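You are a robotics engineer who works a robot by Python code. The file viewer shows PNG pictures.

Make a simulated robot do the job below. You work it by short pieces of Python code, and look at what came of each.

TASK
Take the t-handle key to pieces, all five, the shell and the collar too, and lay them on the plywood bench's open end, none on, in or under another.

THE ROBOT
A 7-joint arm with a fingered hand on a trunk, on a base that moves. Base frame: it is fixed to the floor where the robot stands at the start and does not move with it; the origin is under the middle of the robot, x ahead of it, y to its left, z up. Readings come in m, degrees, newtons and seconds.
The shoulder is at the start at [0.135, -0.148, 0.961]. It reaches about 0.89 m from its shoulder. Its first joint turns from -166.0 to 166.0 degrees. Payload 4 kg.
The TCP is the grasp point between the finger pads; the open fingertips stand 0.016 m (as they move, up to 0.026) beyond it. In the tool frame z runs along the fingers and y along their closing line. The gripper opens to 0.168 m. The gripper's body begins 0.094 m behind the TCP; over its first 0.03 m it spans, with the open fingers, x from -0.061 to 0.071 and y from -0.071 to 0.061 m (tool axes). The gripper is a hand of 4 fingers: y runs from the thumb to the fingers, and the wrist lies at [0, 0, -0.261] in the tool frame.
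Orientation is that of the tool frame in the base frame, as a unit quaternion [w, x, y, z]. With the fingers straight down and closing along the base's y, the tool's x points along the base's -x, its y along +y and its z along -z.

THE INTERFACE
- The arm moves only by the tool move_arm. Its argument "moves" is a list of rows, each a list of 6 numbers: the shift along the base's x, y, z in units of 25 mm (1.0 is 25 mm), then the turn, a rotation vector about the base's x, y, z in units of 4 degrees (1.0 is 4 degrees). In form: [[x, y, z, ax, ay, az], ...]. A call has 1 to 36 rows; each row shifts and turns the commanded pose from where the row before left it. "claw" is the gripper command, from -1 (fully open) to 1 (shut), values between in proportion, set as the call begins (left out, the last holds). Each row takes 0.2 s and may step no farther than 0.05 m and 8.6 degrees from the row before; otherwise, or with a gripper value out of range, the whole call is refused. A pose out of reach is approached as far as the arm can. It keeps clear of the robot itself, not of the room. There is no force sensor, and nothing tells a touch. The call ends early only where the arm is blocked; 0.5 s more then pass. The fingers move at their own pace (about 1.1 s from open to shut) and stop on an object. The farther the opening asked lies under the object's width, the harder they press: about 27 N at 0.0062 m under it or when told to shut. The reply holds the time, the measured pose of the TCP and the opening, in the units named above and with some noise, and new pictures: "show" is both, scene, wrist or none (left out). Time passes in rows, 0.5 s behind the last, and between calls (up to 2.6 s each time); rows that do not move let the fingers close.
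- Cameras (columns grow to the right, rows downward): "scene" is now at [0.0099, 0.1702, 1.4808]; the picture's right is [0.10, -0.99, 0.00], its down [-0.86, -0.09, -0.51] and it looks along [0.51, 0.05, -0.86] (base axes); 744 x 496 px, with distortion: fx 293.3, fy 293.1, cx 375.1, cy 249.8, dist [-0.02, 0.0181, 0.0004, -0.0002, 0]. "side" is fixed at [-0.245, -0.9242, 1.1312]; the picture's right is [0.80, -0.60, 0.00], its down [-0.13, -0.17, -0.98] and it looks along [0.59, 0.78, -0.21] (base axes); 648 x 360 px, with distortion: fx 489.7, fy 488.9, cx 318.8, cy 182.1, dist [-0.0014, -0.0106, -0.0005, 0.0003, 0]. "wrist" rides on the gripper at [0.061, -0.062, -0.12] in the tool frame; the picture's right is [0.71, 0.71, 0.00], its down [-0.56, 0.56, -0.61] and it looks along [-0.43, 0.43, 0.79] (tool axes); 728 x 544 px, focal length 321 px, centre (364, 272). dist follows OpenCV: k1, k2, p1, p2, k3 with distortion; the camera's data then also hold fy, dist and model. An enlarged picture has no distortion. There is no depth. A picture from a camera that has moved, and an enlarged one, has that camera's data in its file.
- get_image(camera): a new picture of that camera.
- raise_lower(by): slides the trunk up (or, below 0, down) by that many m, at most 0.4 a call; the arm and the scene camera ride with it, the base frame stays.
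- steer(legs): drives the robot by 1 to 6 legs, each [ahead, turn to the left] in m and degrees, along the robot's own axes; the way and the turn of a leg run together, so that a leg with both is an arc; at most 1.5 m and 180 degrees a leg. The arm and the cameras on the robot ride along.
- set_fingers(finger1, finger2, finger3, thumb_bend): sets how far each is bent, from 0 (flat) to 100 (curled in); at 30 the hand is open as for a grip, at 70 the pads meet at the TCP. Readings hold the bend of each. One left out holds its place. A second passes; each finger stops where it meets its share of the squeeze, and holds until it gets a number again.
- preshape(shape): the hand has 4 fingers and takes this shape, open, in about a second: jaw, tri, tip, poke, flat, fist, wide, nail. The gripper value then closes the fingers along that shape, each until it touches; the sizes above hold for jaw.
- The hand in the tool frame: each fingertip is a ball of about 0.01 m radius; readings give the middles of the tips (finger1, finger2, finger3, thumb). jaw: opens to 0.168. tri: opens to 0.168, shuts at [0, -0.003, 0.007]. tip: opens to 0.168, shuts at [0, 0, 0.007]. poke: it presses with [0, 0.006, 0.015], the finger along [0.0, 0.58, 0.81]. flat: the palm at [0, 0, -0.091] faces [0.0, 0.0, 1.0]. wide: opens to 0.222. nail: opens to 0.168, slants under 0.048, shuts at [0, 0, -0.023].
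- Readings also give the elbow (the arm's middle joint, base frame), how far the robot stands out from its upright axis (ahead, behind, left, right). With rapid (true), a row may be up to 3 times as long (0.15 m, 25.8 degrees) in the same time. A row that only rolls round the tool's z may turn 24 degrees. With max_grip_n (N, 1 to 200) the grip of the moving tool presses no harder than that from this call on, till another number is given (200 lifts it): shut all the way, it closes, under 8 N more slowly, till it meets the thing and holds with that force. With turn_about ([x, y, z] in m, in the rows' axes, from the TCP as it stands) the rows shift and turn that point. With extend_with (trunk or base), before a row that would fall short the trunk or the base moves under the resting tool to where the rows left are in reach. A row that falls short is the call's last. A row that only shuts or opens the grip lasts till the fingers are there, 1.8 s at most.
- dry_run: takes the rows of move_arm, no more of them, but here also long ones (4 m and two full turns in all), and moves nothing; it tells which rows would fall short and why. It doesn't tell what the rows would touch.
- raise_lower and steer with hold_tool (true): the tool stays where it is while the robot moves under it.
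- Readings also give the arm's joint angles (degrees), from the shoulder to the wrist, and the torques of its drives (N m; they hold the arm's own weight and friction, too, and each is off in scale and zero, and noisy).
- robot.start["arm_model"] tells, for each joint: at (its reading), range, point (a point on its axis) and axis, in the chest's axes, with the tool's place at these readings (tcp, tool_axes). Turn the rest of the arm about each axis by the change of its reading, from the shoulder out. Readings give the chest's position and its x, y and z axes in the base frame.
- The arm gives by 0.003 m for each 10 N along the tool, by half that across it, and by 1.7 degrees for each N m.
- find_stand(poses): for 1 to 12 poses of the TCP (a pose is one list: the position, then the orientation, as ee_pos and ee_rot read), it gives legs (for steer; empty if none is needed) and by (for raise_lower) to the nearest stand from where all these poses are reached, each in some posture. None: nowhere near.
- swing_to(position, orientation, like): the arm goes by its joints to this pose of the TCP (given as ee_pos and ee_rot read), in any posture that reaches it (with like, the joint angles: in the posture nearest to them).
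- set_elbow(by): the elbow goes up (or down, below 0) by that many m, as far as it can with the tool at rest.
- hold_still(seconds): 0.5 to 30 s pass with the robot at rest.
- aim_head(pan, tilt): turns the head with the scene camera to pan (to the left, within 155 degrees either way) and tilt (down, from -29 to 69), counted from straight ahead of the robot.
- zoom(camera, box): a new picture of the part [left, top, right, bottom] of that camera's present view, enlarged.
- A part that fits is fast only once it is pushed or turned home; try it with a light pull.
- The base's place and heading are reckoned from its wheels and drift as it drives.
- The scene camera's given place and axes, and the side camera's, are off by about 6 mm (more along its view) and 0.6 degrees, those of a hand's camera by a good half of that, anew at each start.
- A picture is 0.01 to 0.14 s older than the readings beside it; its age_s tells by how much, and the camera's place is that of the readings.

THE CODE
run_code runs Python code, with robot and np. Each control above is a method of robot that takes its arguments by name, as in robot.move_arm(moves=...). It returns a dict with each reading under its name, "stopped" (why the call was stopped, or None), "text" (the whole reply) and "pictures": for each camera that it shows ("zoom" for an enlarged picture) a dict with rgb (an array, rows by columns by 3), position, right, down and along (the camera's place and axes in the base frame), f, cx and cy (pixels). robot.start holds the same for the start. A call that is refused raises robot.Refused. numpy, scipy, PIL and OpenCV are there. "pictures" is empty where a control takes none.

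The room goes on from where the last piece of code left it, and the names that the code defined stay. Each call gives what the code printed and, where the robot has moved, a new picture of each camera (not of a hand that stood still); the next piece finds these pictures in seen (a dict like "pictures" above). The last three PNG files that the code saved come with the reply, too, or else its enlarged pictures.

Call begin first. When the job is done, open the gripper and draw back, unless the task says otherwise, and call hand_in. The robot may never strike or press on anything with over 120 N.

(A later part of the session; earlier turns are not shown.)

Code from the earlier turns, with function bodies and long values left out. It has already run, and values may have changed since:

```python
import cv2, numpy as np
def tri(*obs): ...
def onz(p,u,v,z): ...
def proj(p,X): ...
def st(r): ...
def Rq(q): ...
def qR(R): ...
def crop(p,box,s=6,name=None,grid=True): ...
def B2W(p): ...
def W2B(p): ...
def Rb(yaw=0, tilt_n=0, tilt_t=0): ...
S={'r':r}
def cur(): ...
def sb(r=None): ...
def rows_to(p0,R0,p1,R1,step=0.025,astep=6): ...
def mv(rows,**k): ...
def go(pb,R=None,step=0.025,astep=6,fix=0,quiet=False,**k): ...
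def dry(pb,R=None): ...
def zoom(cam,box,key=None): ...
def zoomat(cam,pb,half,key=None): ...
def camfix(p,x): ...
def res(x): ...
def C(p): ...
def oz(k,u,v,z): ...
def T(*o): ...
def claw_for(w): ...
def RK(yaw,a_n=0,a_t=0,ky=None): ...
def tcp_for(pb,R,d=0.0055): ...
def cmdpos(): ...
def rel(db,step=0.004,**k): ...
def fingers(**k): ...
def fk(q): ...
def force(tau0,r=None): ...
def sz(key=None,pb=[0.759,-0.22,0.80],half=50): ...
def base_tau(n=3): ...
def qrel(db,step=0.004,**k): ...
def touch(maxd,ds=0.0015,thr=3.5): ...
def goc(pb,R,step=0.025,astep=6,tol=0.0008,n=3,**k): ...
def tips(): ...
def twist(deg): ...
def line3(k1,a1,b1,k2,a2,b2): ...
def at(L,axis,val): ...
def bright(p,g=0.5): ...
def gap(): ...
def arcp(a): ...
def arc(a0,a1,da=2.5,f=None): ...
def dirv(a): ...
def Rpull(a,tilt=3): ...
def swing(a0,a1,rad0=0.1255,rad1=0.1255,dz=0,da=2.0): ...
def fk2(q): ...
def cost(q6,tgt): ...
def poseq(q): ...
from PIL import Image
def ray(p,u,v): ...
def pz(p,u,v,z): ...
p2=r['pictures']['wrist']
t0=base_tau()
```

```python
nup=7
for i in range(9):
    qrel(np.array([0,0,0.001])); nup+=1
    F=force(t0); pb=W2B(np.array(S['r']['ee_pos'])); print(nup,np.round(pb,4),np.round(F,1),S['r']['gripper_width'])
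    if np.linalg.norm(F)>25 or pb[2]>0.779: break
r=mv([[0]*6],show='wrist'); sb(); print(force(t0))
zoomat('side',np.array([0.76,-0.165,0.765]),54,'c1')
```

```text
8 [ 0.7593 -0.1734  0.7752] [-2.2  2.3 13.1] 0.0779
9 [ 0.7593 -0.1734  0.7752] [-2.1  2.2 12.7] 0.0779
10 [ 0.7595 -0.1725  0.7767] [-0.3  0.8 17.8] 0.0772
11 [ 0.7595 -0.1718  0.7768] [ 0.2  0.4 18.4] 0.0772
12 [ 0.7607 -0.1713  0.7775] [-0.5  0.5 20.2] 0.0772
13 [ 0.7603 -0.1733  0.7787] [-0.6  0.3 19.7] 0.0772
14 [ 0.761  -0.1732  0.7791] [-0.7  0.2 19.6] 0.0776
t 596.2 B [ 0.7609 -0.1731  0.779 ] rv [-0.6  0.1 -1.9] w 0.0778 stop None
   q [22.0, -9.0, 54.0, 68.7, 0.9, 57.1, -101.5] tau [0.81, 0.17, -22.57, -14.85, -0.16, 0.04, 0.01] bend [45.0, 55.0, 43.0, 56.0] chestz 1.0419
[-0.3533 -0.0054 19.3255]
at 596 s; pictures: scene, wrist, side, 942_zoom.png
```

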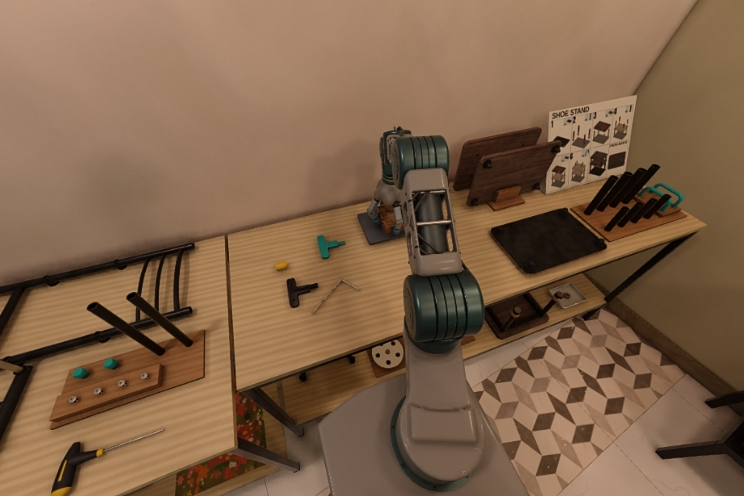

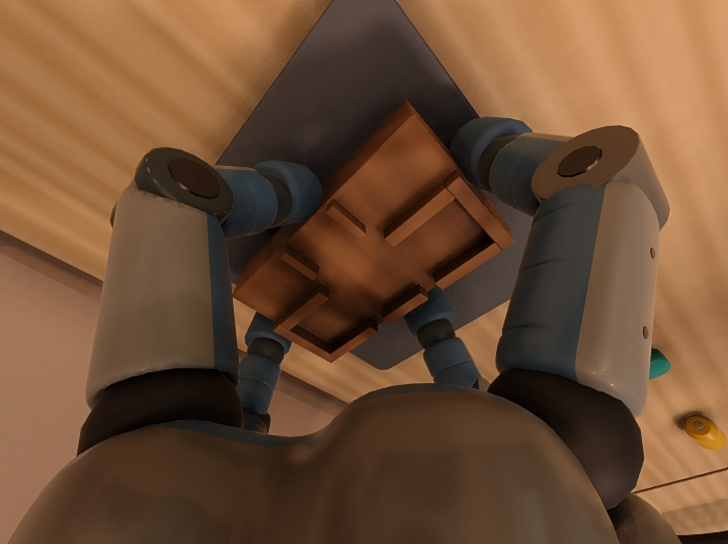

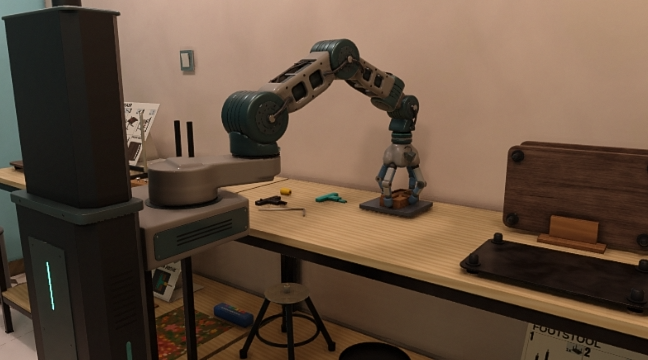

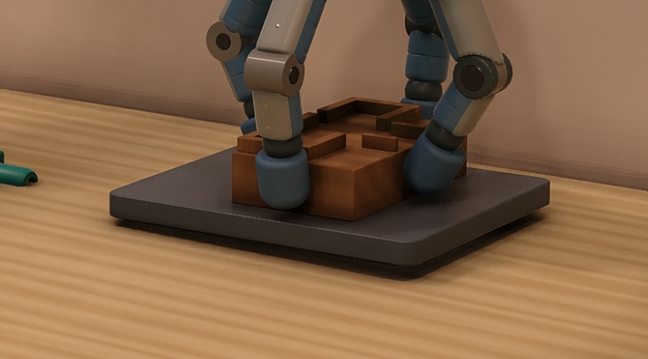

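```python
for i in range(nup+1):
    qrel(np.array([0,0,-0.001])); 
    F=force(t0); pb=W2B(np.array(S['r']['ee_pos']))
    if i%2==0: print(i,np.round(pb,4),np.round(F,1))
    if F[2]<1.0: break
r=mv([[0]*6]*2); sb(); print(force(t0))
r=mv([[0]*6]*5,claw=-0.85,max_grip_n=20)
print(tips())
rel(np.array([0,0,0.03]),step=0.006)
go(np.array([0.76,-0.17,0.88]),Rb(-2))
go(np.array([0.734,0.077,0.86]),Rb(-45),claw=claw_for(0.078))
r=mv([[0]*6]*2,show='wrist'); p3=r['pictures']['wrist']
Image.fromarray(p3['rgb']).resize((1456,1088),Image.LANCZOS).save('a.png')
```

```text
0 [ 0.7599 -0.1718  0.7775] [ 0.1 -0.2 19.5]
2 [ 0.7605 -0.1724  0.7771] [-0.8  0.5 18.4]
4 [ 0.7604 -0.1722  0.777 ] [-2.3  0.6 17.4]
6 [ 0.7599 -0.1726  0.7763] [-3.6  1.2 13.6]
8 [ 0.7599 -0.1726  0.7762] [-5.6  1.   9.4]
10 [ 0.7599 -0.1726  0.7761] [-3.9  0.4  6.3]
12 [ 0.76   -0.1726  0.776 ] [-2.2  0.1  1.4]
t 602.2 B [ 0.7599 -0.1726  0.7759] rv [ 0.1 -0.1 -2.2] w 0.0775 stop None
   q [22.2, -8.6, 54.8, 68.5, -0.2, 56.4, -101.0] tau [1.37, 0.72, -12.81, -6.35, 0.36, 0.88, -0.08] bend [45.0, 55.0, 43.0, 56.0] chestz 1.0419
[-4.1247 -0.2153 -0.4783]
[[ 0.672  -0.17    0.7689]
 [ 0.7623 -0.0867  0.7682]
 [ 0.8464 -0.1755  0.7696]
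 [ 0.7568 -0.2594  0.7687]]
t 605.9 B [ 0.759  -0.1744  0.8033] rv [-0.1  0.  -1.9] w 0.1547 stop None
   q [22.1, -8.7, 51.6, 68.3, 0.2, 60.1, -101.3] tau [0.45, 0.48, -12.84, -7.8, -0.13, 0.15, -0.02] bend [33.0, 33.0, 33.0, 33.0] chestz 1.0419
t 607.1 B [ 0.758  -0.1675  0.8814] rv [-0.1 -0.1 -1.9] w 0.1547 stop None
   q [21.4, -8.3, 44.6, 64.8, 0.4, 70.4, -101.2] tau [0.39, 0.3, -12.44, -8.2, -0.18, 0.15, 0.07] bend [33.0, 33.0, 33.0, 33.0] chestz 1.0419
t 610.0 B [0.7368 0.0782 0.8611] rv [  0.1   0.1 -45.3] w 0.0781 stop None
   q [0.6, -10.0, 36.7, 82.8, -0.3, 60.5, -34.8] tau [0.54, 0.14, -11.19, -7.66, -0.22, 0.14, 0.0] bend [52.0, 52.0, 52.0, 51.0] chestz 1.0419
at 611 s; pictures: scene, wrist, side, a.png
```

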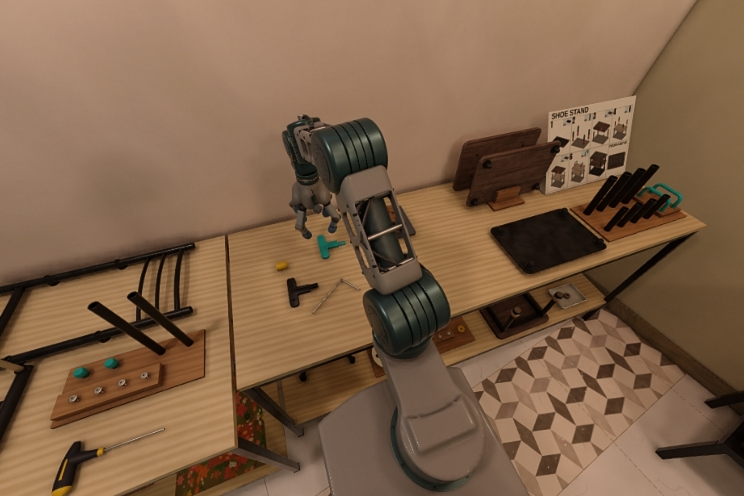

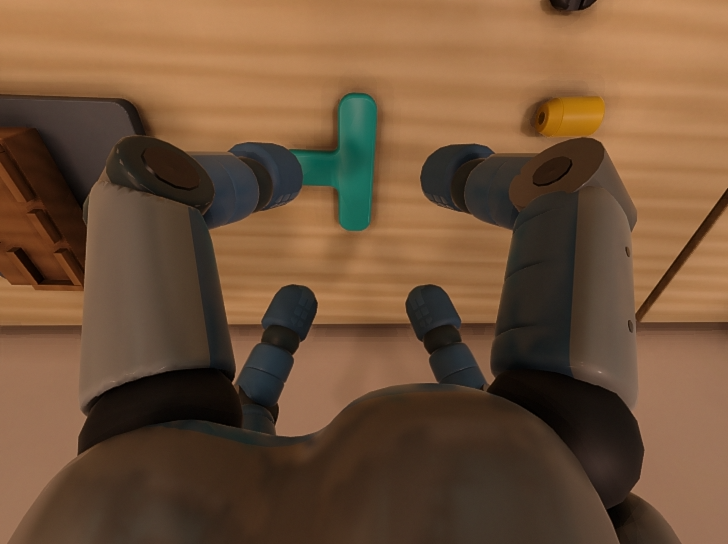

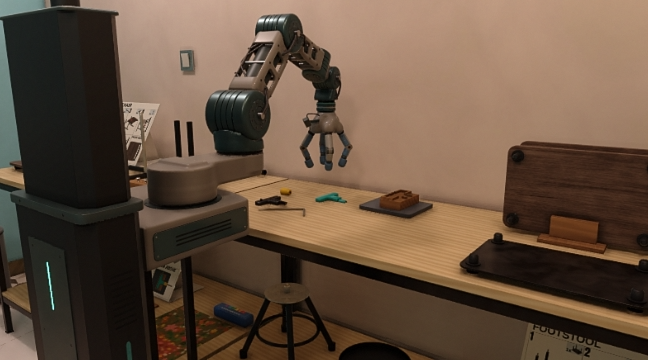

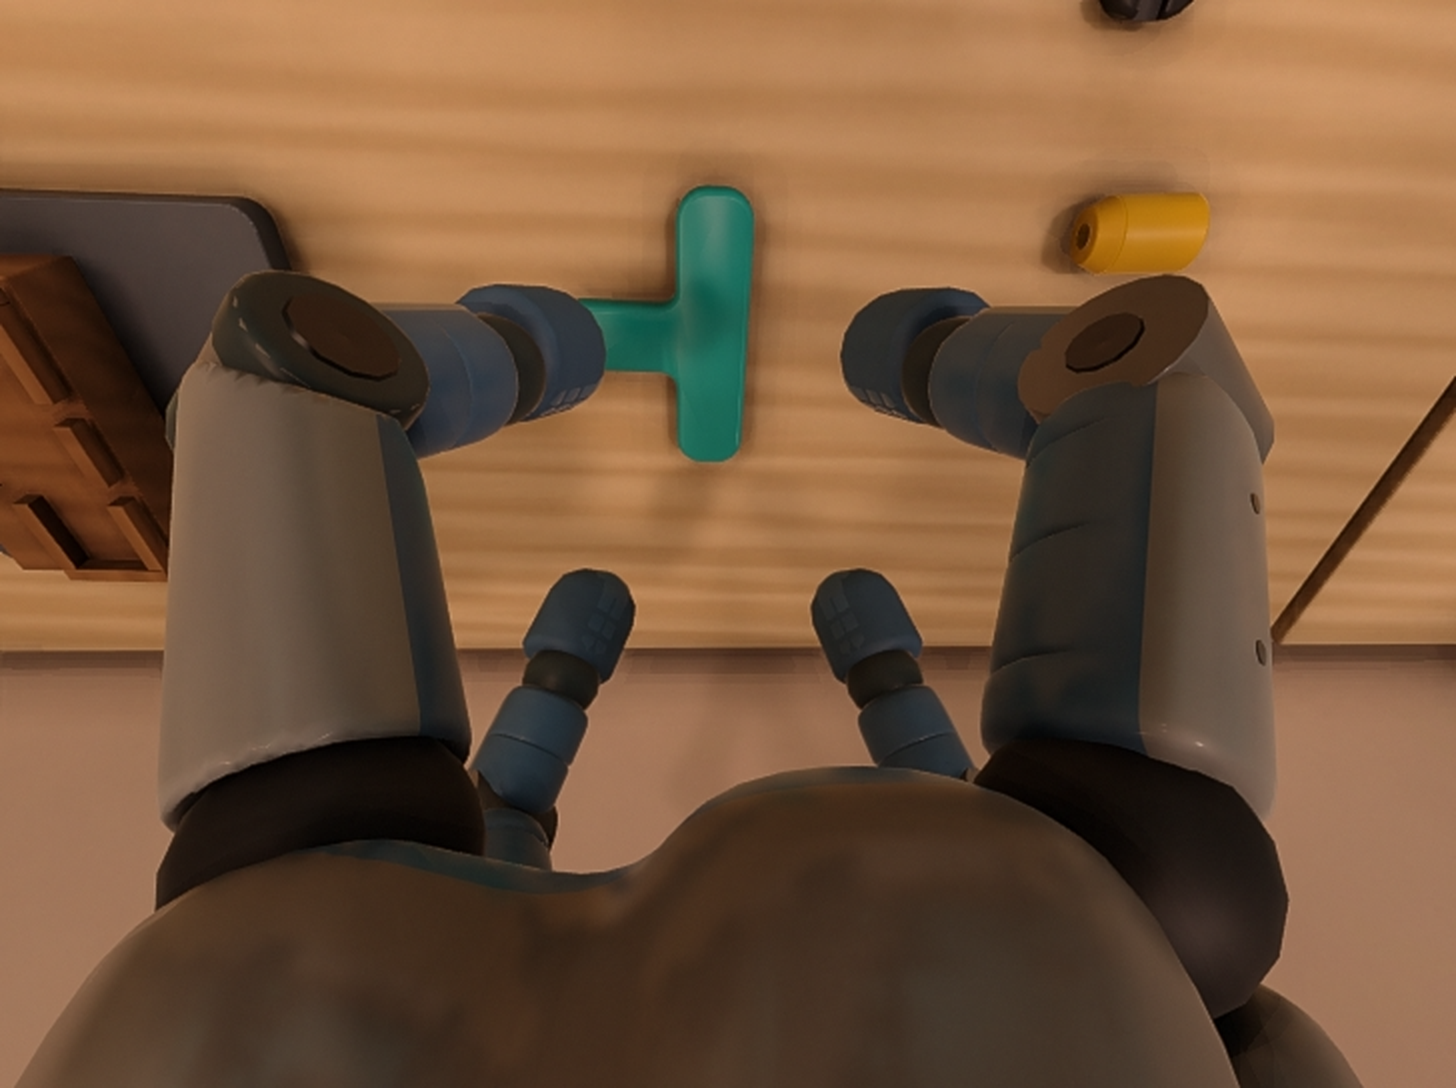

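```python
a=pz(p3,717/2,186/2,0.749); b=pz(p3,709/2,461/2,0.751); print(a,b,(a+b)/2, np.degrees(np.arctan2((b-a)[1],(b-a)[0])))
c=(a+b)/2
print(pz(p3,1140/2,233/2,0.754))
goc(np.array([c[0],c[1],0.79]),Rb(-45),step=0.015)
goc(np.array([c[0],c[1],0.765]),Rb(-45),step=0.006)
r=mv([[0]*6],show='wrist'); print(tips())
```

```text
[0.6829 0.0746 0.749 ] [0.7822 0.0701 0.751 ] [0.7325 0.0723 0.75  ] -2.618701624289784
[0.696  0.2117 0.754 ]
t 614.2 B [0.7327 0.0709 0.7911] rv [  0.2  -0.4 -45.2] w 0.0781 stop None
   q [1.3, -10.3, 43.2, 87.1, 0.1, 49.4, -35.6] tau [0.8, -0.06, -11.71, -6.57, -0.23, -0.07, 0.05] bend [52.0, 52.0, 52.0, 51.0] chestz 1.042
t 616.6 B [0.732  0.0724 0.7652] rv [  0.1   0.1 -45.2] w 0.0781 stop None
   q [1.2, -10.2, 46.6, 86.6, -0.2, 46.8, -35.4] tau [0.85, 0.25, -11.92, -6.28, -0.23, 0.03, 0.04] bend [52.0, 52.0, 52.0, 51.0] chestz 1.042
[[0.6981 0.1068 0.7593]
 [0.7661 0.1063 0.7591]
 [0.766  0.0387 0.7585]
 [0.6973 0.0385 0.758 ]]
at 617 s; pictures: scene, wrist, side
```

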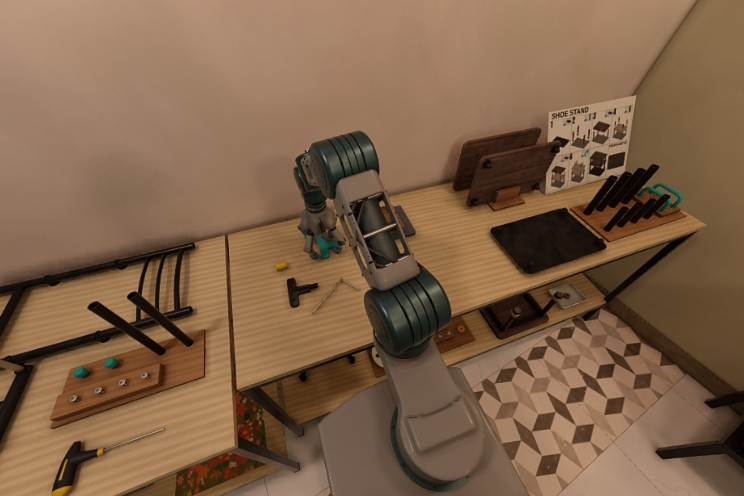

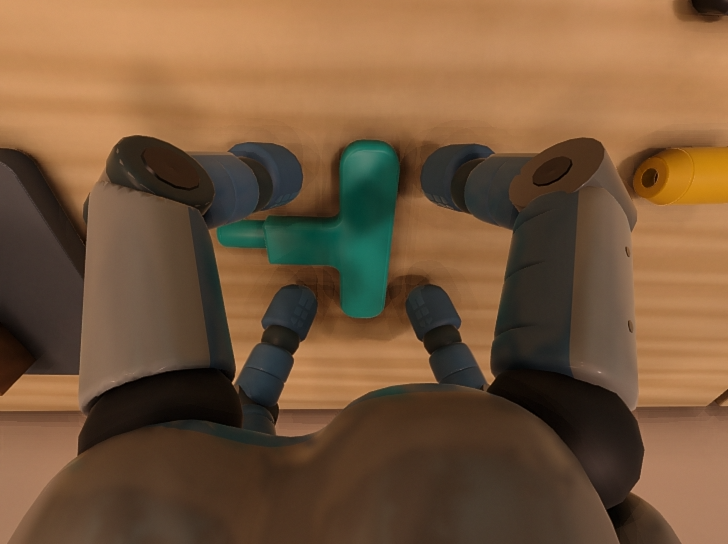

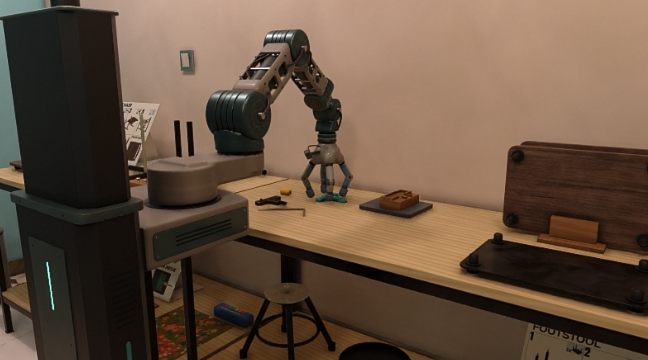

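```python
rel(np.array([0.001,0.0015,0]))
touch(0.009,0.0015,3.0)
sb()
rel(np.array([0,0,0.0012]))
r=mv([[0]*6]*5,claw=1,max_grip_n=10)
r=mv([[0]*6]*2,claw=1,max_grip_n=18)
sb(); print(tips())
zg=W2B(np.array(S['r']['ee_pos']))[2]
rel(np.array([0,0,0.010]),step=0.002,show='wrist')
zoomat('side',np.array([0.733,0.06,0.76]),54,'c1')
```

```text
t 617.4 B [0.7337 0.0738 0.7645] rv [  0.    0.2 -45.2] w 0.0781 stop None
   q [1.1, -10.1, 47.0, 85.9, -0.3, 47.2, -35.4] tau [0.62, 0.3, -11.5, -6.79, -0.06, 0.15, 0.03] bend [52.0, 52.0, 52.0, 51.0] chestz 1.042
   z 0.7620 F [0.2 0.2 0.2]
   z 0.7610 F [ 0.2 -0.1 -0. ]
   z 0.7593 F [ 0.2  0.1 -0.4]
   z 0.7582 F [0.3 0.  0.1]
   z 0.7577 F [-0.2 -0.4 -0.3]
   z 0.7576 F [ 2.2  0.1 -5.2]
t 621.2 B [0.7334 0.0728 0.7576] rv [  0.    0.1 -45.2] w 0.0781 stop None
   q [1.1, -10.1, 48.1, 85.8, -0.1, 46.2, -35.4] tau [0.72, 0.34, -10.27, -5.96, 0.19, -0.54, 0.02] bend [52.0, 52.0, 52.0, 51.0] chestz 1.0421
t 621.6 B [0.7334 0.0728 0.7577] rv [  0.    0.1 -45.2] w 0.0782 stop None
   q [1.0, -10.1, 48.0, 85.9, -0.1, 46.1, -35.4] tau [1.1, 0.23, -10.87, -5.73, -0.11, -0.2, 0.08] bend [52.0, 52.0, 52.0, 51.0] chestz 1.042
t 624.7 B [0.7344 0.0725 0.7575] rv [  0.    0.1 -45.2] w 0.0388 stop None
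   q [1.1, -10.1, 48.0, 85.9, -0.2, 46.1, -35.4] tau [0.58, 0.38, -10.78, -5.45, 0.08, 0.46, 0.01] bend [61.0, 62.0, 61.0, 61.0] chestz 1.042
[[0.7139 0.093  0.7518]
 [0.7532 0.0914 0.751 ]
 [0.754  0.0526 0.7517]
 [0.7157 0.0545 0.7527]]
t 626.2 B [0.7339 0.073  0.7661] rv [  0.    0.2 -45.2] w 0.0387 stop None
   q [1.0, -10.1, 46.8, 86.0, -0.3, 47.3, -35.3] tau [0.65, 0.14, -12.13, -6.56, -0.09, 0.25, 0.03] bend [61.0, 62.0, 61.0, 61.0] chestz 1.042
at 626 s; pictures: scene, wrist, side, 988_zoom.png
```

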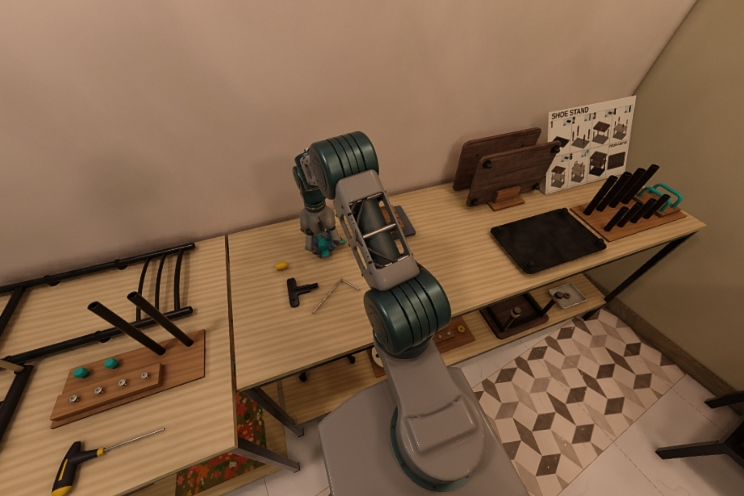

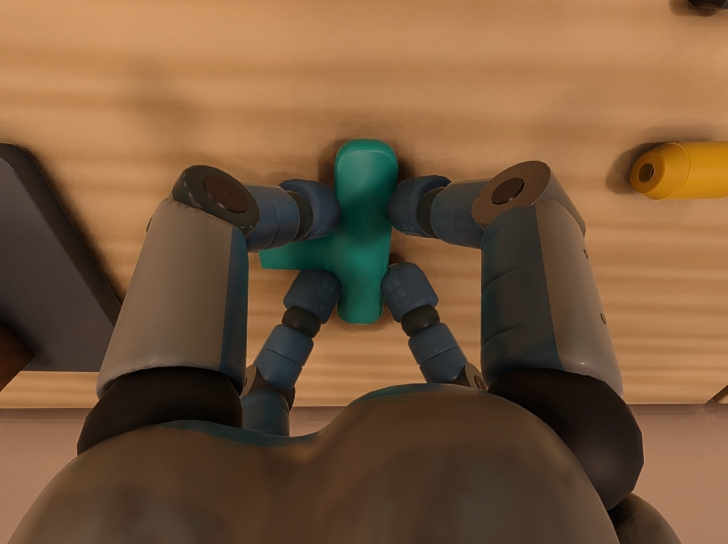

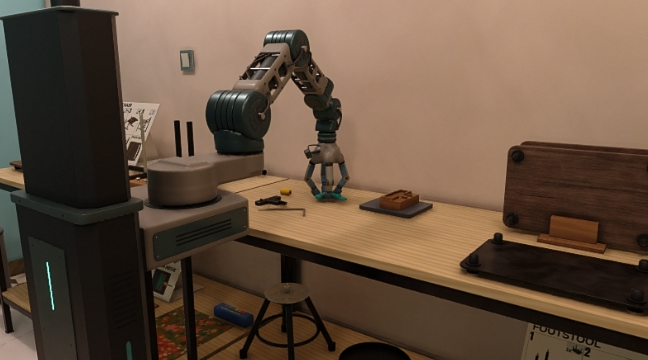

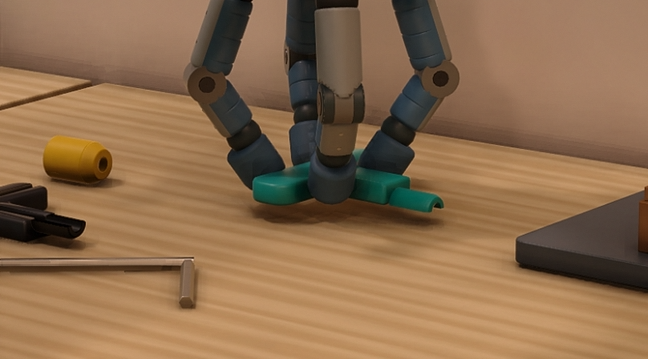

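```python
go(np.array([0.785,0.073,0.778]),Rb(-45),step=0.008)
go(np.array([0.785,0.225,0.778]),Rb(-45),step=0.01)
goc(np.array([0.785,0.225,0.765]),Rb(-45),step=0.004)
touch(0.012,0.0012,2.5)
r=mv([[0]*6],show='wrist'); sb()
zoomat('side',np.array([0.785,0.21,0.76]),54,'c1')
```

```text
t 628.1 B [0.7857 0.0727 0.7776] rv [  0.2  -0.3 -45.3] w 0.0387 stop None
   q [-0.3, -7.5, 55.7, 66.4, 0.1, 57.7, -36.9] tau [0.73, 0.14, -13.51, -7.54, 0.04, 0.0, 0.04] bend [61.0, 62.0, 61.0, 61.0] chestz 1.042
t 631.8 B [0.7836 0.2247 0.7782] rv [ -0.1   0.4 -44.7] w 0.0392 stop None
   q [-12.3, -7.8, 66.0, 46.7, -0.4, 67.6, -24.6] tau [0.99, 0.12, -14.26, -7.43, -0.24, 0.0, 0.09] bend [61.0, 62.0, 61.0, 61.0] chestz 1.042
t 633.1 B [0.7857 0.2251 0.7647] rv [ -0.   -0.2 -44.7] w 0.0386 stop None
   q [-12.5, -7.8, 67.7, 46.0, 0.4, 66.2, -25.1] tau [1.0, 0.0, -14.42, -7.39, -0.03, -0.05, 0.03] bend [61.0, 62.0, 61.0, 61.0] chestz 1.042
   z 0.7642 F [-0.4 -0.1  0.1]
   z 0.7618 F [ 0.1 -0.   0.1]
   z 0.7615 F [-0.1  0.   0.1]
   z 0.7611 F [ 0.1 -0.2  0.3]
   z 0.7586 F [0.1 0.  0.3]
   z 0.7574 F [-0.1 -0.1  0.1]
   z 0.7571 F [-0.5 -0.3 -1.4]
   z 0.7570 F [ 0.6  0.3 -4.1]
t 640.8 B [0.7858 0.2232 0.7569] rv [  0.1  -0.2 -44.7] w 0.0385 stop None
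   q [-12.5, -7.8, 68.4, 46.4, 0.2, 65.0, -25.0] tau [0.74, -0.13, -12.56, -6.03, -0.27, -0.18, 0.07] bend [61.0, 62.0, 61.0, 61.0] chestz 1.042
at 641 s; pictures: scene, wrist, side, 1005_zoom.png
```

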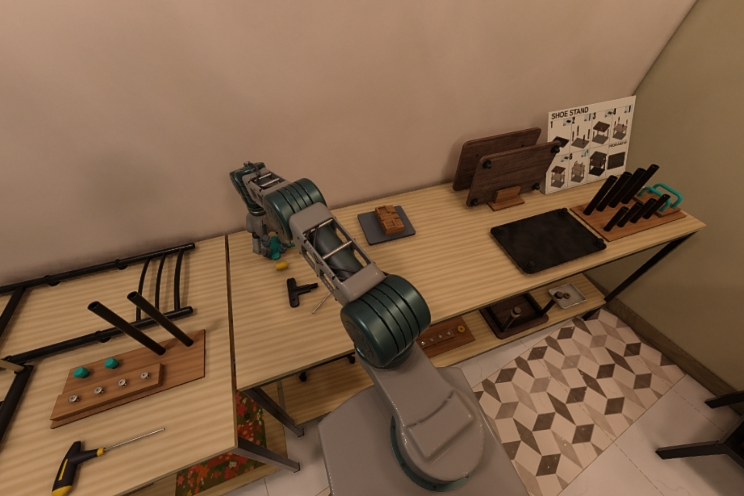

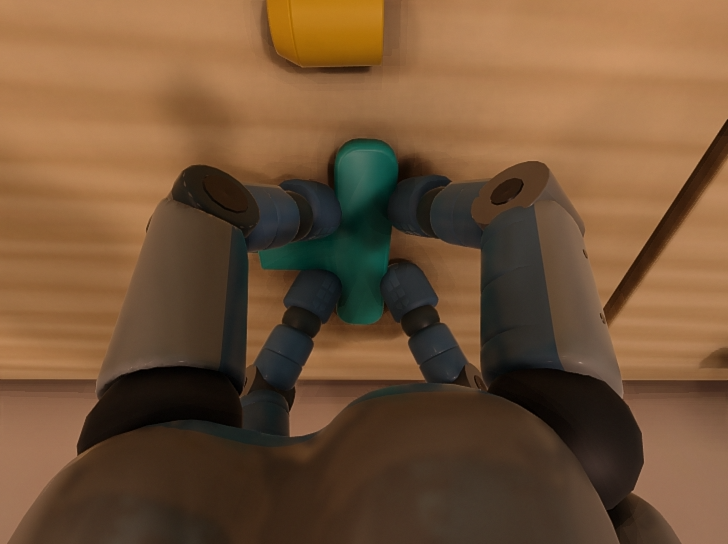

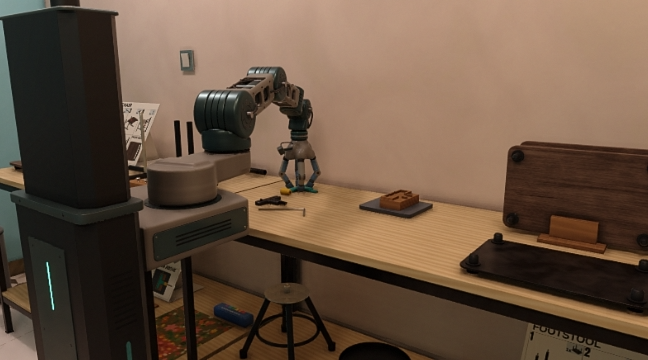

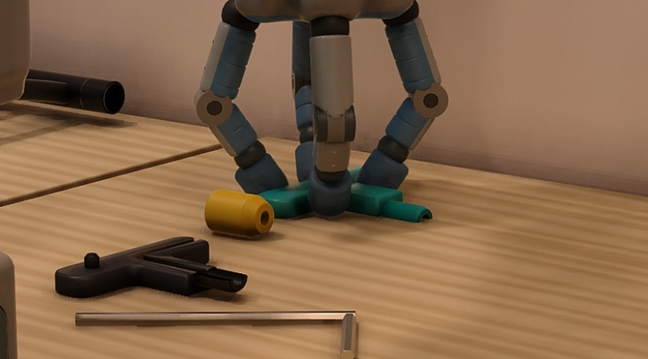

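```python
rel(np.array([0,0,0.0015]))
r=mv([[0]*6]*4,claw=claw_for(0.066))
rel(np.array([0,0,0.03]),step=0.005)
go(np.array([0.76,0.20,0.86]),Rb(-45),step=0.02)
r=mv([[0]*6],show='wrist'); Image.fromarray(r['pictures']['wrist']['rgb']).save('b.png')
go(np.array([0.76,-0.173,0.85]),Rb(-2),claw=-0.85)
r=mv([[0]*6]*2,show='wrist'); p2=r['pictures']['wrist']
```

```text
t 641.5 B [0.7868 0.2237 0.7572] rv [  0.1  -0.2 -44.7] w 0.0385 stop None
   q [-12.6, -7.7, 68.7, 45.7, 0.2, 65.4, -25.1] tau [0.74, 0.43, -13.01, -7.4, 0.18, -0.14, -0.01] bend [61.0, 62.0, 61.0, 61.0] chestz 1.042
t 645.4 B [0.7862 0.2257 0.7869] rv [ -0.   -0.1 -45.3] w 0.0658 stop None
   q [-12.6, -7.8, 65.2, 46.5, 0.5, 68.3, -24.7] tau [0.64, 0.32, -14.12, -8.04, 0.0, 0.22, -0.03] bend [54.0, 54.0, 54.0, 54.0] chestz 1.042
t 646.9 B [0.7588 0.2    0.8599] rv [ -0.   -0.3 -44.7] w 0.0658 stop None
   q [-9.2, -10.6, 48.3, 62.7, 0.5, 68.7, -25.7] tau [0.73, 0.01, -12.68, -7.99, 0.05, 0.08, 0.01] bend [54.0, 54.0, 54.0, 54.0] chestz 1.042
t 650.6 B [ 0.7604 -0.1755  0.8507] rv [ 0.   0.1 -1.9] w 0.1553 stop None
   q [21.5, -7.6, 48.0, 65.3, 0.1, 66.9, -101.8] tau [0.99, 0.25, -12.5, -7.67, -0.1, -0.05, 0.05] bend [33.0, 33.0, 33.0, 33.0] chestz 1.042
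at 651 s; pictures: scene, wrist, side, b.png
```

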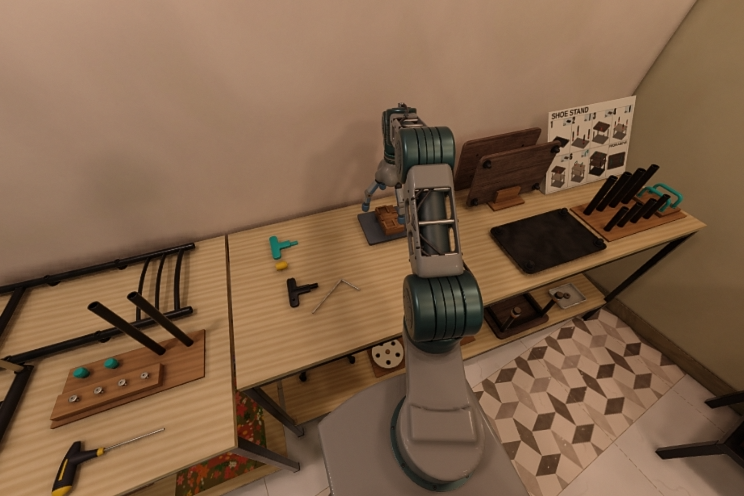

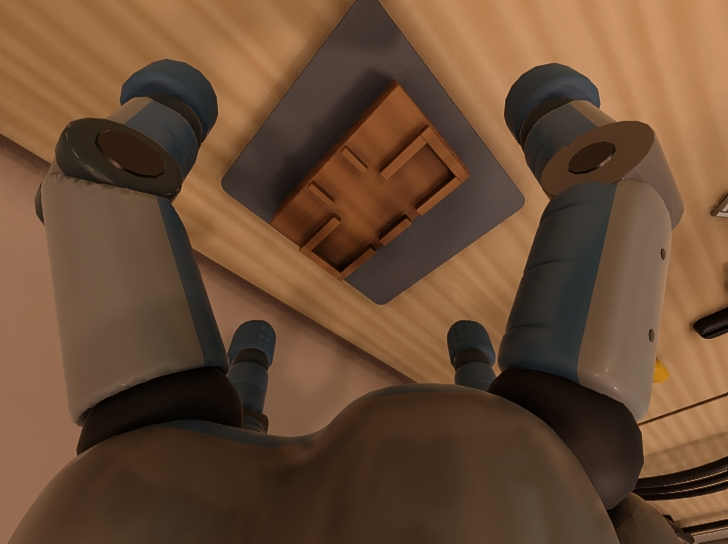

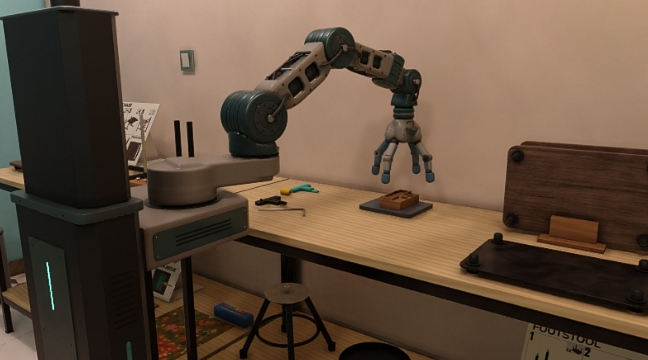

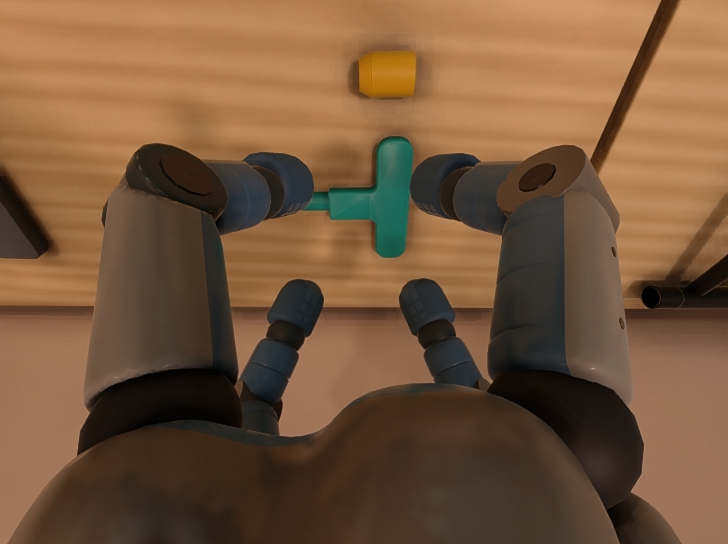

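```python
goc(np.array([0.760,-0.172,0.80]),Rb(-2),step=0.012)
goc(np.array([0.760,-0.172,0.7755]),Rb(-2),step=0.005)
r=mv([[0]*6]*6,claw=1,max_grip_n=15)
r=mv([[0]*6]*3,claw=1,max_grip_n=30)
sb(); print(tips())
t0=base_tau()
rel(np.array([0,0,0.018]),step=0.0015,show='wrist')
print(force(t0)); print(tips())
zoomat('side',np.array([0.76,-0.165,0.765]),54,'c1')
```

```text
t 653.0 B [ 0.76   -0.1725  0.8004] rv [-0.1  0.1 -2.1] w 0.1553 stop None
   q [21.5, -8.1, 52.0, 68.4, 0.2, 59.6, -101.3] tau [0.89, 0.03, -12.98, -7.35, -0.16, -0.02, 0.04] bend [33.0, 33.0, 33.0, 33.0] chestz 1.042
t 655.9 B [ 0.7604 -0.1706  0.775 ] rv [ 0.4  0.3 -1.6] w 0.1553 stop None
   q [21.5, -7.9, 55.4, 67.6, -0.4, 57.3, -101.5] tau [0.48, 0.36, -13.14, -7.43, -0.17, -0.05, 0.03] bend [33.0, 33.0, 33.0, 33.0] chestz 1.042
t 661.4 B [ 0.7605 -0.1707  0.7749] rv [ 0.4  0.2 -1.6] w 0.0782 stop None
   q [21.5, -7.9, 55.4, 67.7, -0.4, 57.2, -101.5] tau [0.45, 0.05, -13.73, -7.73, -0.23, 0.02, 0.0] bend [45.0, 55.0, 43.0, 55.0] chestz 1.042
[[ 0.6984 -0.1689  0.7681]
 [ 0.7603 -0.131   0.7701]
 [ 0.8256 -0.1728  0.7679]
 [ 0.7594 -0.2097  0.7683]]
t 667.0 B [ 0.7606 -0.1712  0.792 ] rv [-0.   0.5 -1.6] w 0.0775 stop None
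   q [21.5, -8.1, 52.9, 68.0, 0.3, 59.4, -101.8] tau [1.19, 0.02, -22.93, -14.87, -0.18, -0.23, 0.05] bend [45.0, 55.0, 43.0, 55.0] chestz 1.0415
[ 1.0743 -1.0932 19.8317]
[[ 0.6984 -0.169   0.7858]
 [ 0.7604 -0.1315  0.7869]
 [ 0.8257 -0.1733  0.7847]
 [ 0.7596 -0.2102  0.7857]]
at 667 s; pictures: scene, wrist, side, 1028_zoom.png
```

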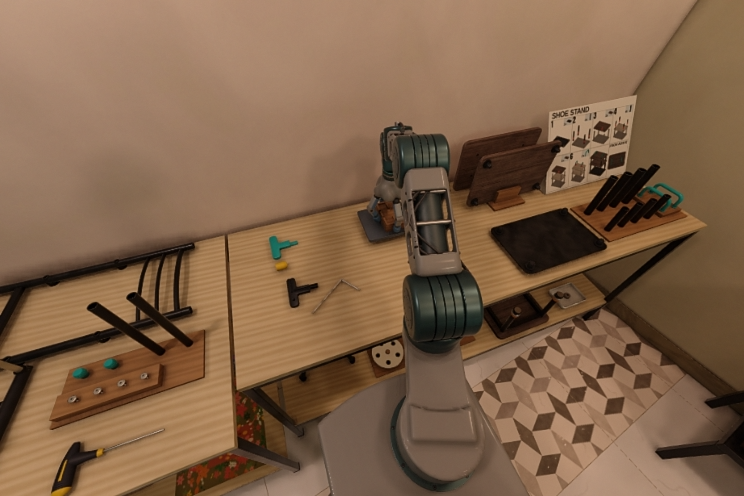

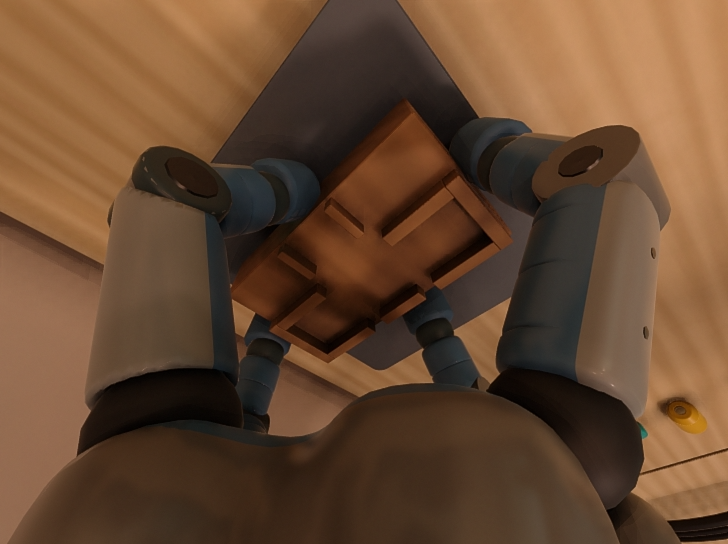

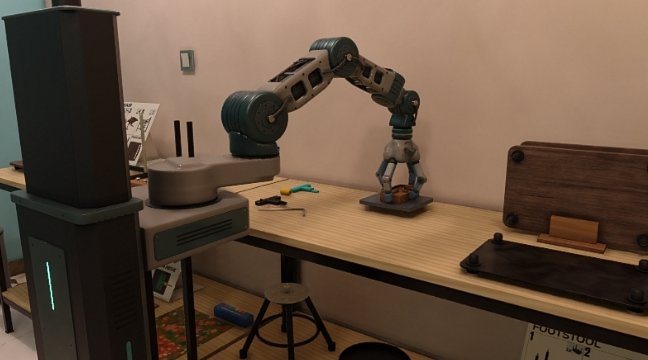

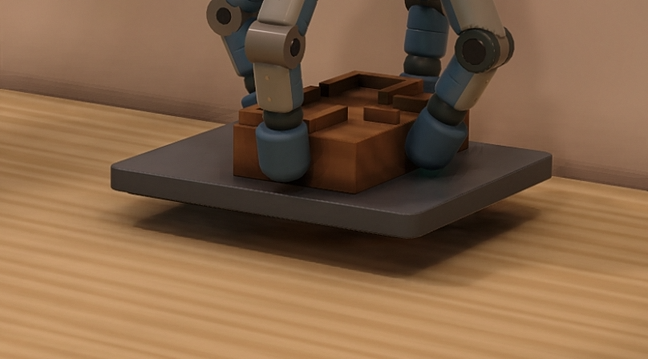

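```python
rel(np.array([0,0,-0.008]),step=0.002)
rel(np.array([-0.005,0.095,0]),step=0.006)
rel(np.array([-0.005,0.095,0]),step=0.006,show='wrist')
print(tips())
zoomat('side',np.array([0.75,0.03,0.765]),64,'c1')
```

```text
t 668.1 B [ 0.761  -0.1713  0.7845] rv [-0.   0.5 -1.6] w 0.0775 stop None
   q [21.4, -8.1, 53.8, 68.1, 0.3, 58.5, -101.8] tau [0.43, 0.26, -22.57, -15.25, -0.16, 0.06, 0.02] bend [45.0, 55.0, 43.0, 55.0] chestz 1.0415
t 671.9 B [ 0.7541 -0.0747  0.7837] rv [-0.   0.5 -1.6] w 0.0775 stop None
   q [16.0, -11.9, 48.5, 78.1, 0.2, 53.7, -92.5] tau [0.97, 0.16, -21.61, -14.15, -0.31, 0.26, 0.07] bend [45.0, 55.0, 43.0, 55.0] chestz 1.0415
t 675.7 B [0.7484 0.0194 0.7836] rv [-0.   0.5 -1.6] w 0.0775 stop None
   q [9.7, -14.9, 46.8, 81.3, 0.1, 52.2, -83.0] tau [0.83, 0.44, -21.09, -14.36, -0.29, 0.12, -0.02] bend [45.0, 55.0, 43.0, 55.0] chestz 1.0415
[[ 0.6862  0.0216  0.7774]
 [ 0.7482  0.0591  0.7785]
 [ 0.8135  0.0172  0.7763]
 [ 0.7474 -0.0196  0.7773]]
at 676 s; pictures: scene, wrist, side, 1034_zoom.png
```

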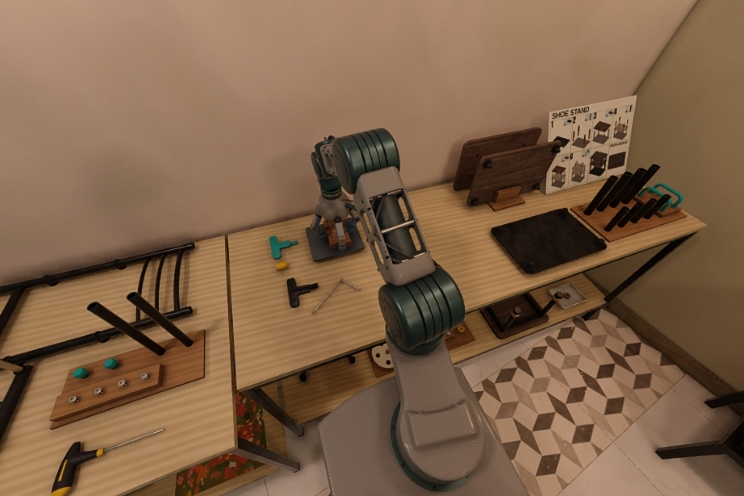

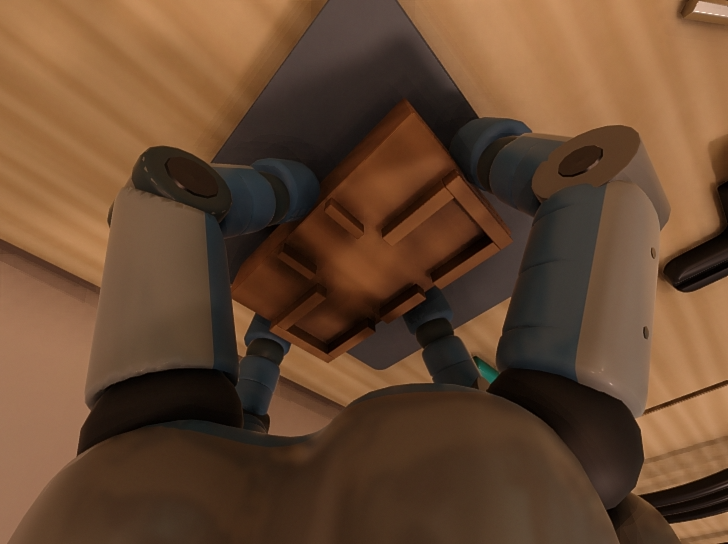

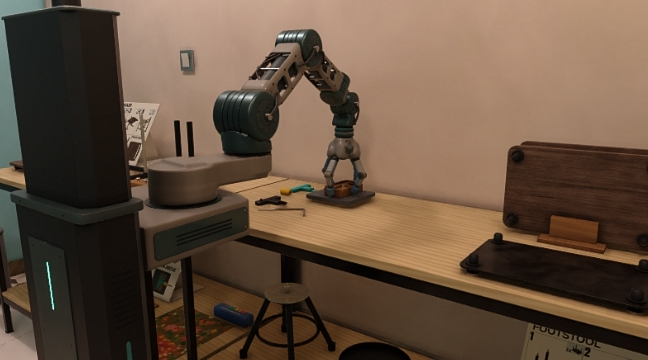

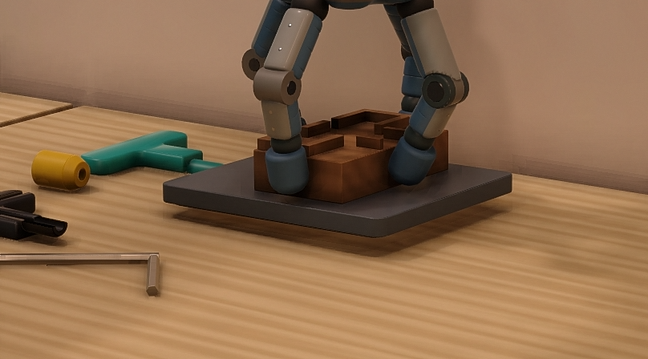

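```python
t1=base_tau()
for i in range(24):
    qrel(np.array([0,0,-0.001]))
    F=force(t1); pb=W2B(np.array(S['r']['ee_pos']))
    print(i,np.round(pb,4),np.round(F,1))
    if F[2]<-16: break
r=mv([[0]*6]*2); sb(); F=force(t1); print(F)
pb=W2B(np.array(S['r']['ee_pos']))
if F[2]<-14 and pb[2]<0.778:
    r=mv([[0]*6]*5,claw=-0.85,max_grip_n=20)
    print(tips())
    rel(np.array([0,0,0.03]),step=0.006)
    go(np.array([0.70,0.06,0.92]),Rb(-2))
```

```text
0 [0.748  0.0191 0.7826] [ 0.3 -0.1 -0.2]
1 [0.7495 0.0183 0.7824] [ 0.6 -0.  -0.2]
2 [0.7492 0.0185 0.7818] [0.2 0.2 0.3]
3 [0.75   0.0182 0.7797] [ 0.4 -0.4 -0.2]
4 [0.7501 0.0183 0.7798] [ 0.2  0.5 -0.2]
5 [0.7472 0.0189 0.7771] [ 0.3 -0.1 -0. ]
6 [0.7496 0.0193 0.7765] [ 0.4  0.2 -0.9]
7 [0.75   0.0194 0.7762] [ 0.9  0.  -1.7]
8 [0.7498 0.0192 0.7759] [ 0.1 -0.6 -1.9]
9 [0.7494 0.0192 0.7756] [ 1.1  0.4 -3.6]
10 [0.7494 0.0191 0.7751] [ 0.7  0.5 -4. ]
11 [0.7494 0.0191 0.7751] [ 1.1  1.  -5.4]
12 [0.7492 0.0182 0.7751] [ 1.1  1.3 -7.4]
13 [0.7492 0.0182 0.775 ] [ 0.6  1.4 -9.8]
14 [0.7492 0.0182 0.775 ] [  0.1   1.5 -11.9]
15 [0.7492 0.0182 0.7749] [ -0.7   1.2 -11.6]
16 [0.7492 0.0182 0.7749] [ -1.1   1.4 -14.2]
17 [0.7492 0.0182 0.7748] [ -1.2   1.3 -16.7]
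t 685.2 B [0.7491 0.0182 0.7748] rv [ 0.5  0.2 -1.6] w 0.078 stop None
   q [9.8, -14.7, 48.3, 81.1, -0.7, 50.8, -82.8] tau [-0.07, -0.75, -13.72, -7.34, -0.59, 0.82, 0.04] bend [45.0, 55.0, 43.0, 55.0] chestz 1.0404
[ -3.5769   1.3478 -15.7197]
[[ 0.6617  0.0204  0.7616]
 [ 0.7517  0.1063  0.7627]
 [ 0.8374  0.0156  0.7623]
 [ 0.7474 -0.0688  0.7619]]
t 689.4 B [0.7494 0.018  0.7973] rv [ 0.4  0.2 -1.5] w 0.1546 stop None
   q [9.7, -14.7, 45.6, 80.9, -0.5, 53.6, -82.8] tau [0.48, 0.28, -11.51, -7.35, -0.05, 0.17, -0.02] bend [33.0, 33.0, 33.0, 34.0] chestz 1.0423
t 691.1 B [0.6975 0.06   0.9192] rv [-0.2  0.  -2.2] w 0.1546 stop None
   q [7.3, -18.2, 24.6, 89.9, 0.5, 65.7, -77.1] tau [0.64, 0.63, -9.66, -7.96, -0.19, 0.2, 0.04] bend [33.0, 33.0, 33.0, 34.0] chestz 1.0423
at 691 s; pictures: scene, wrist, side
```

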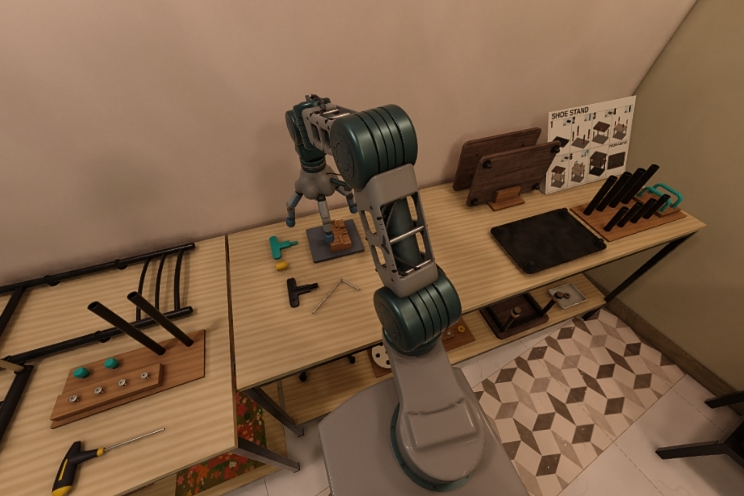

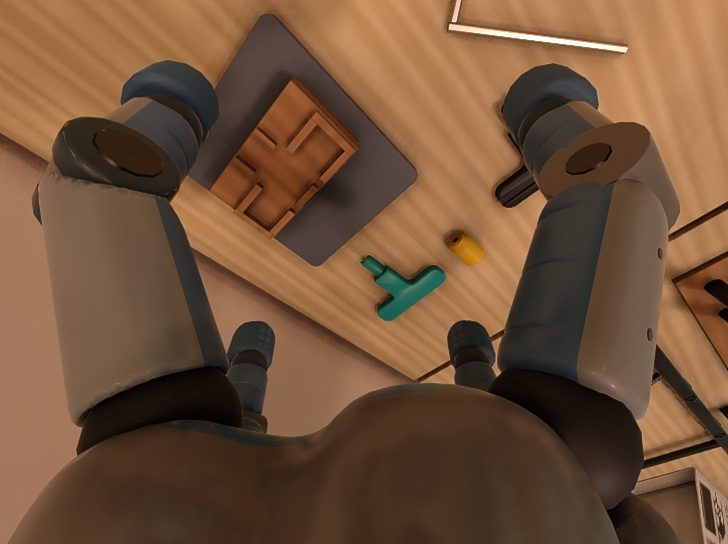

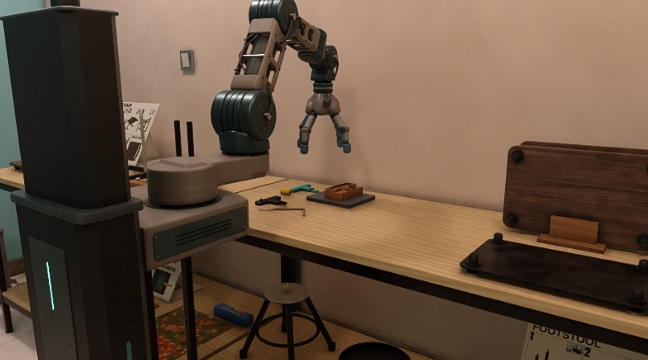

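```python
go(np.array([0.60,-0.20,0.98]),Rb(-30),claw=-1,max_grip_n=200)
r=robot.hold_still(seconds=2); S['r']=r
r=robot.aim_head(pan=-5,tilt=50); S['r']=r
sb()
zoomat('scene',np.array([0.68,0.10,0.75]),90,'f1')
zoomat('side',np.array([0.68,0.10,0.76]),80,'f2')
```

```text
t 693.9 B [ 0.6007 -0.1985  0.9811] rv [ -0.1   0.  -30.2] w 0.1674 stop None
   q [30.5, -10.9, 7.7, 100.3, 0.3, 72.1, -79.5] tau [0.59, 0.06, -6.83, -7.96, 0.06, 0.06, -0.03] bend [30.0, 30.0, 30.0, 30.0] chestz 1.0412
t 697.0 B [ 0.601  -0.1981  0.9809] rv [ -0.2   0.1 -30.1] w 0.1674 stop None
   q [30.4, -11.1, 7.7, 100.3, 0.6, 72.1, -79.6] tau [0.71, 0.17, -7.15, -7.86, -0.07, 0.08, 0.01] bend [30.0, 30.0, 30.0, 30.0] chestz 1.0412
at 697 s; pictures: scene, wrist, side, 1066_zoom.png, 1068_zoom.png
```

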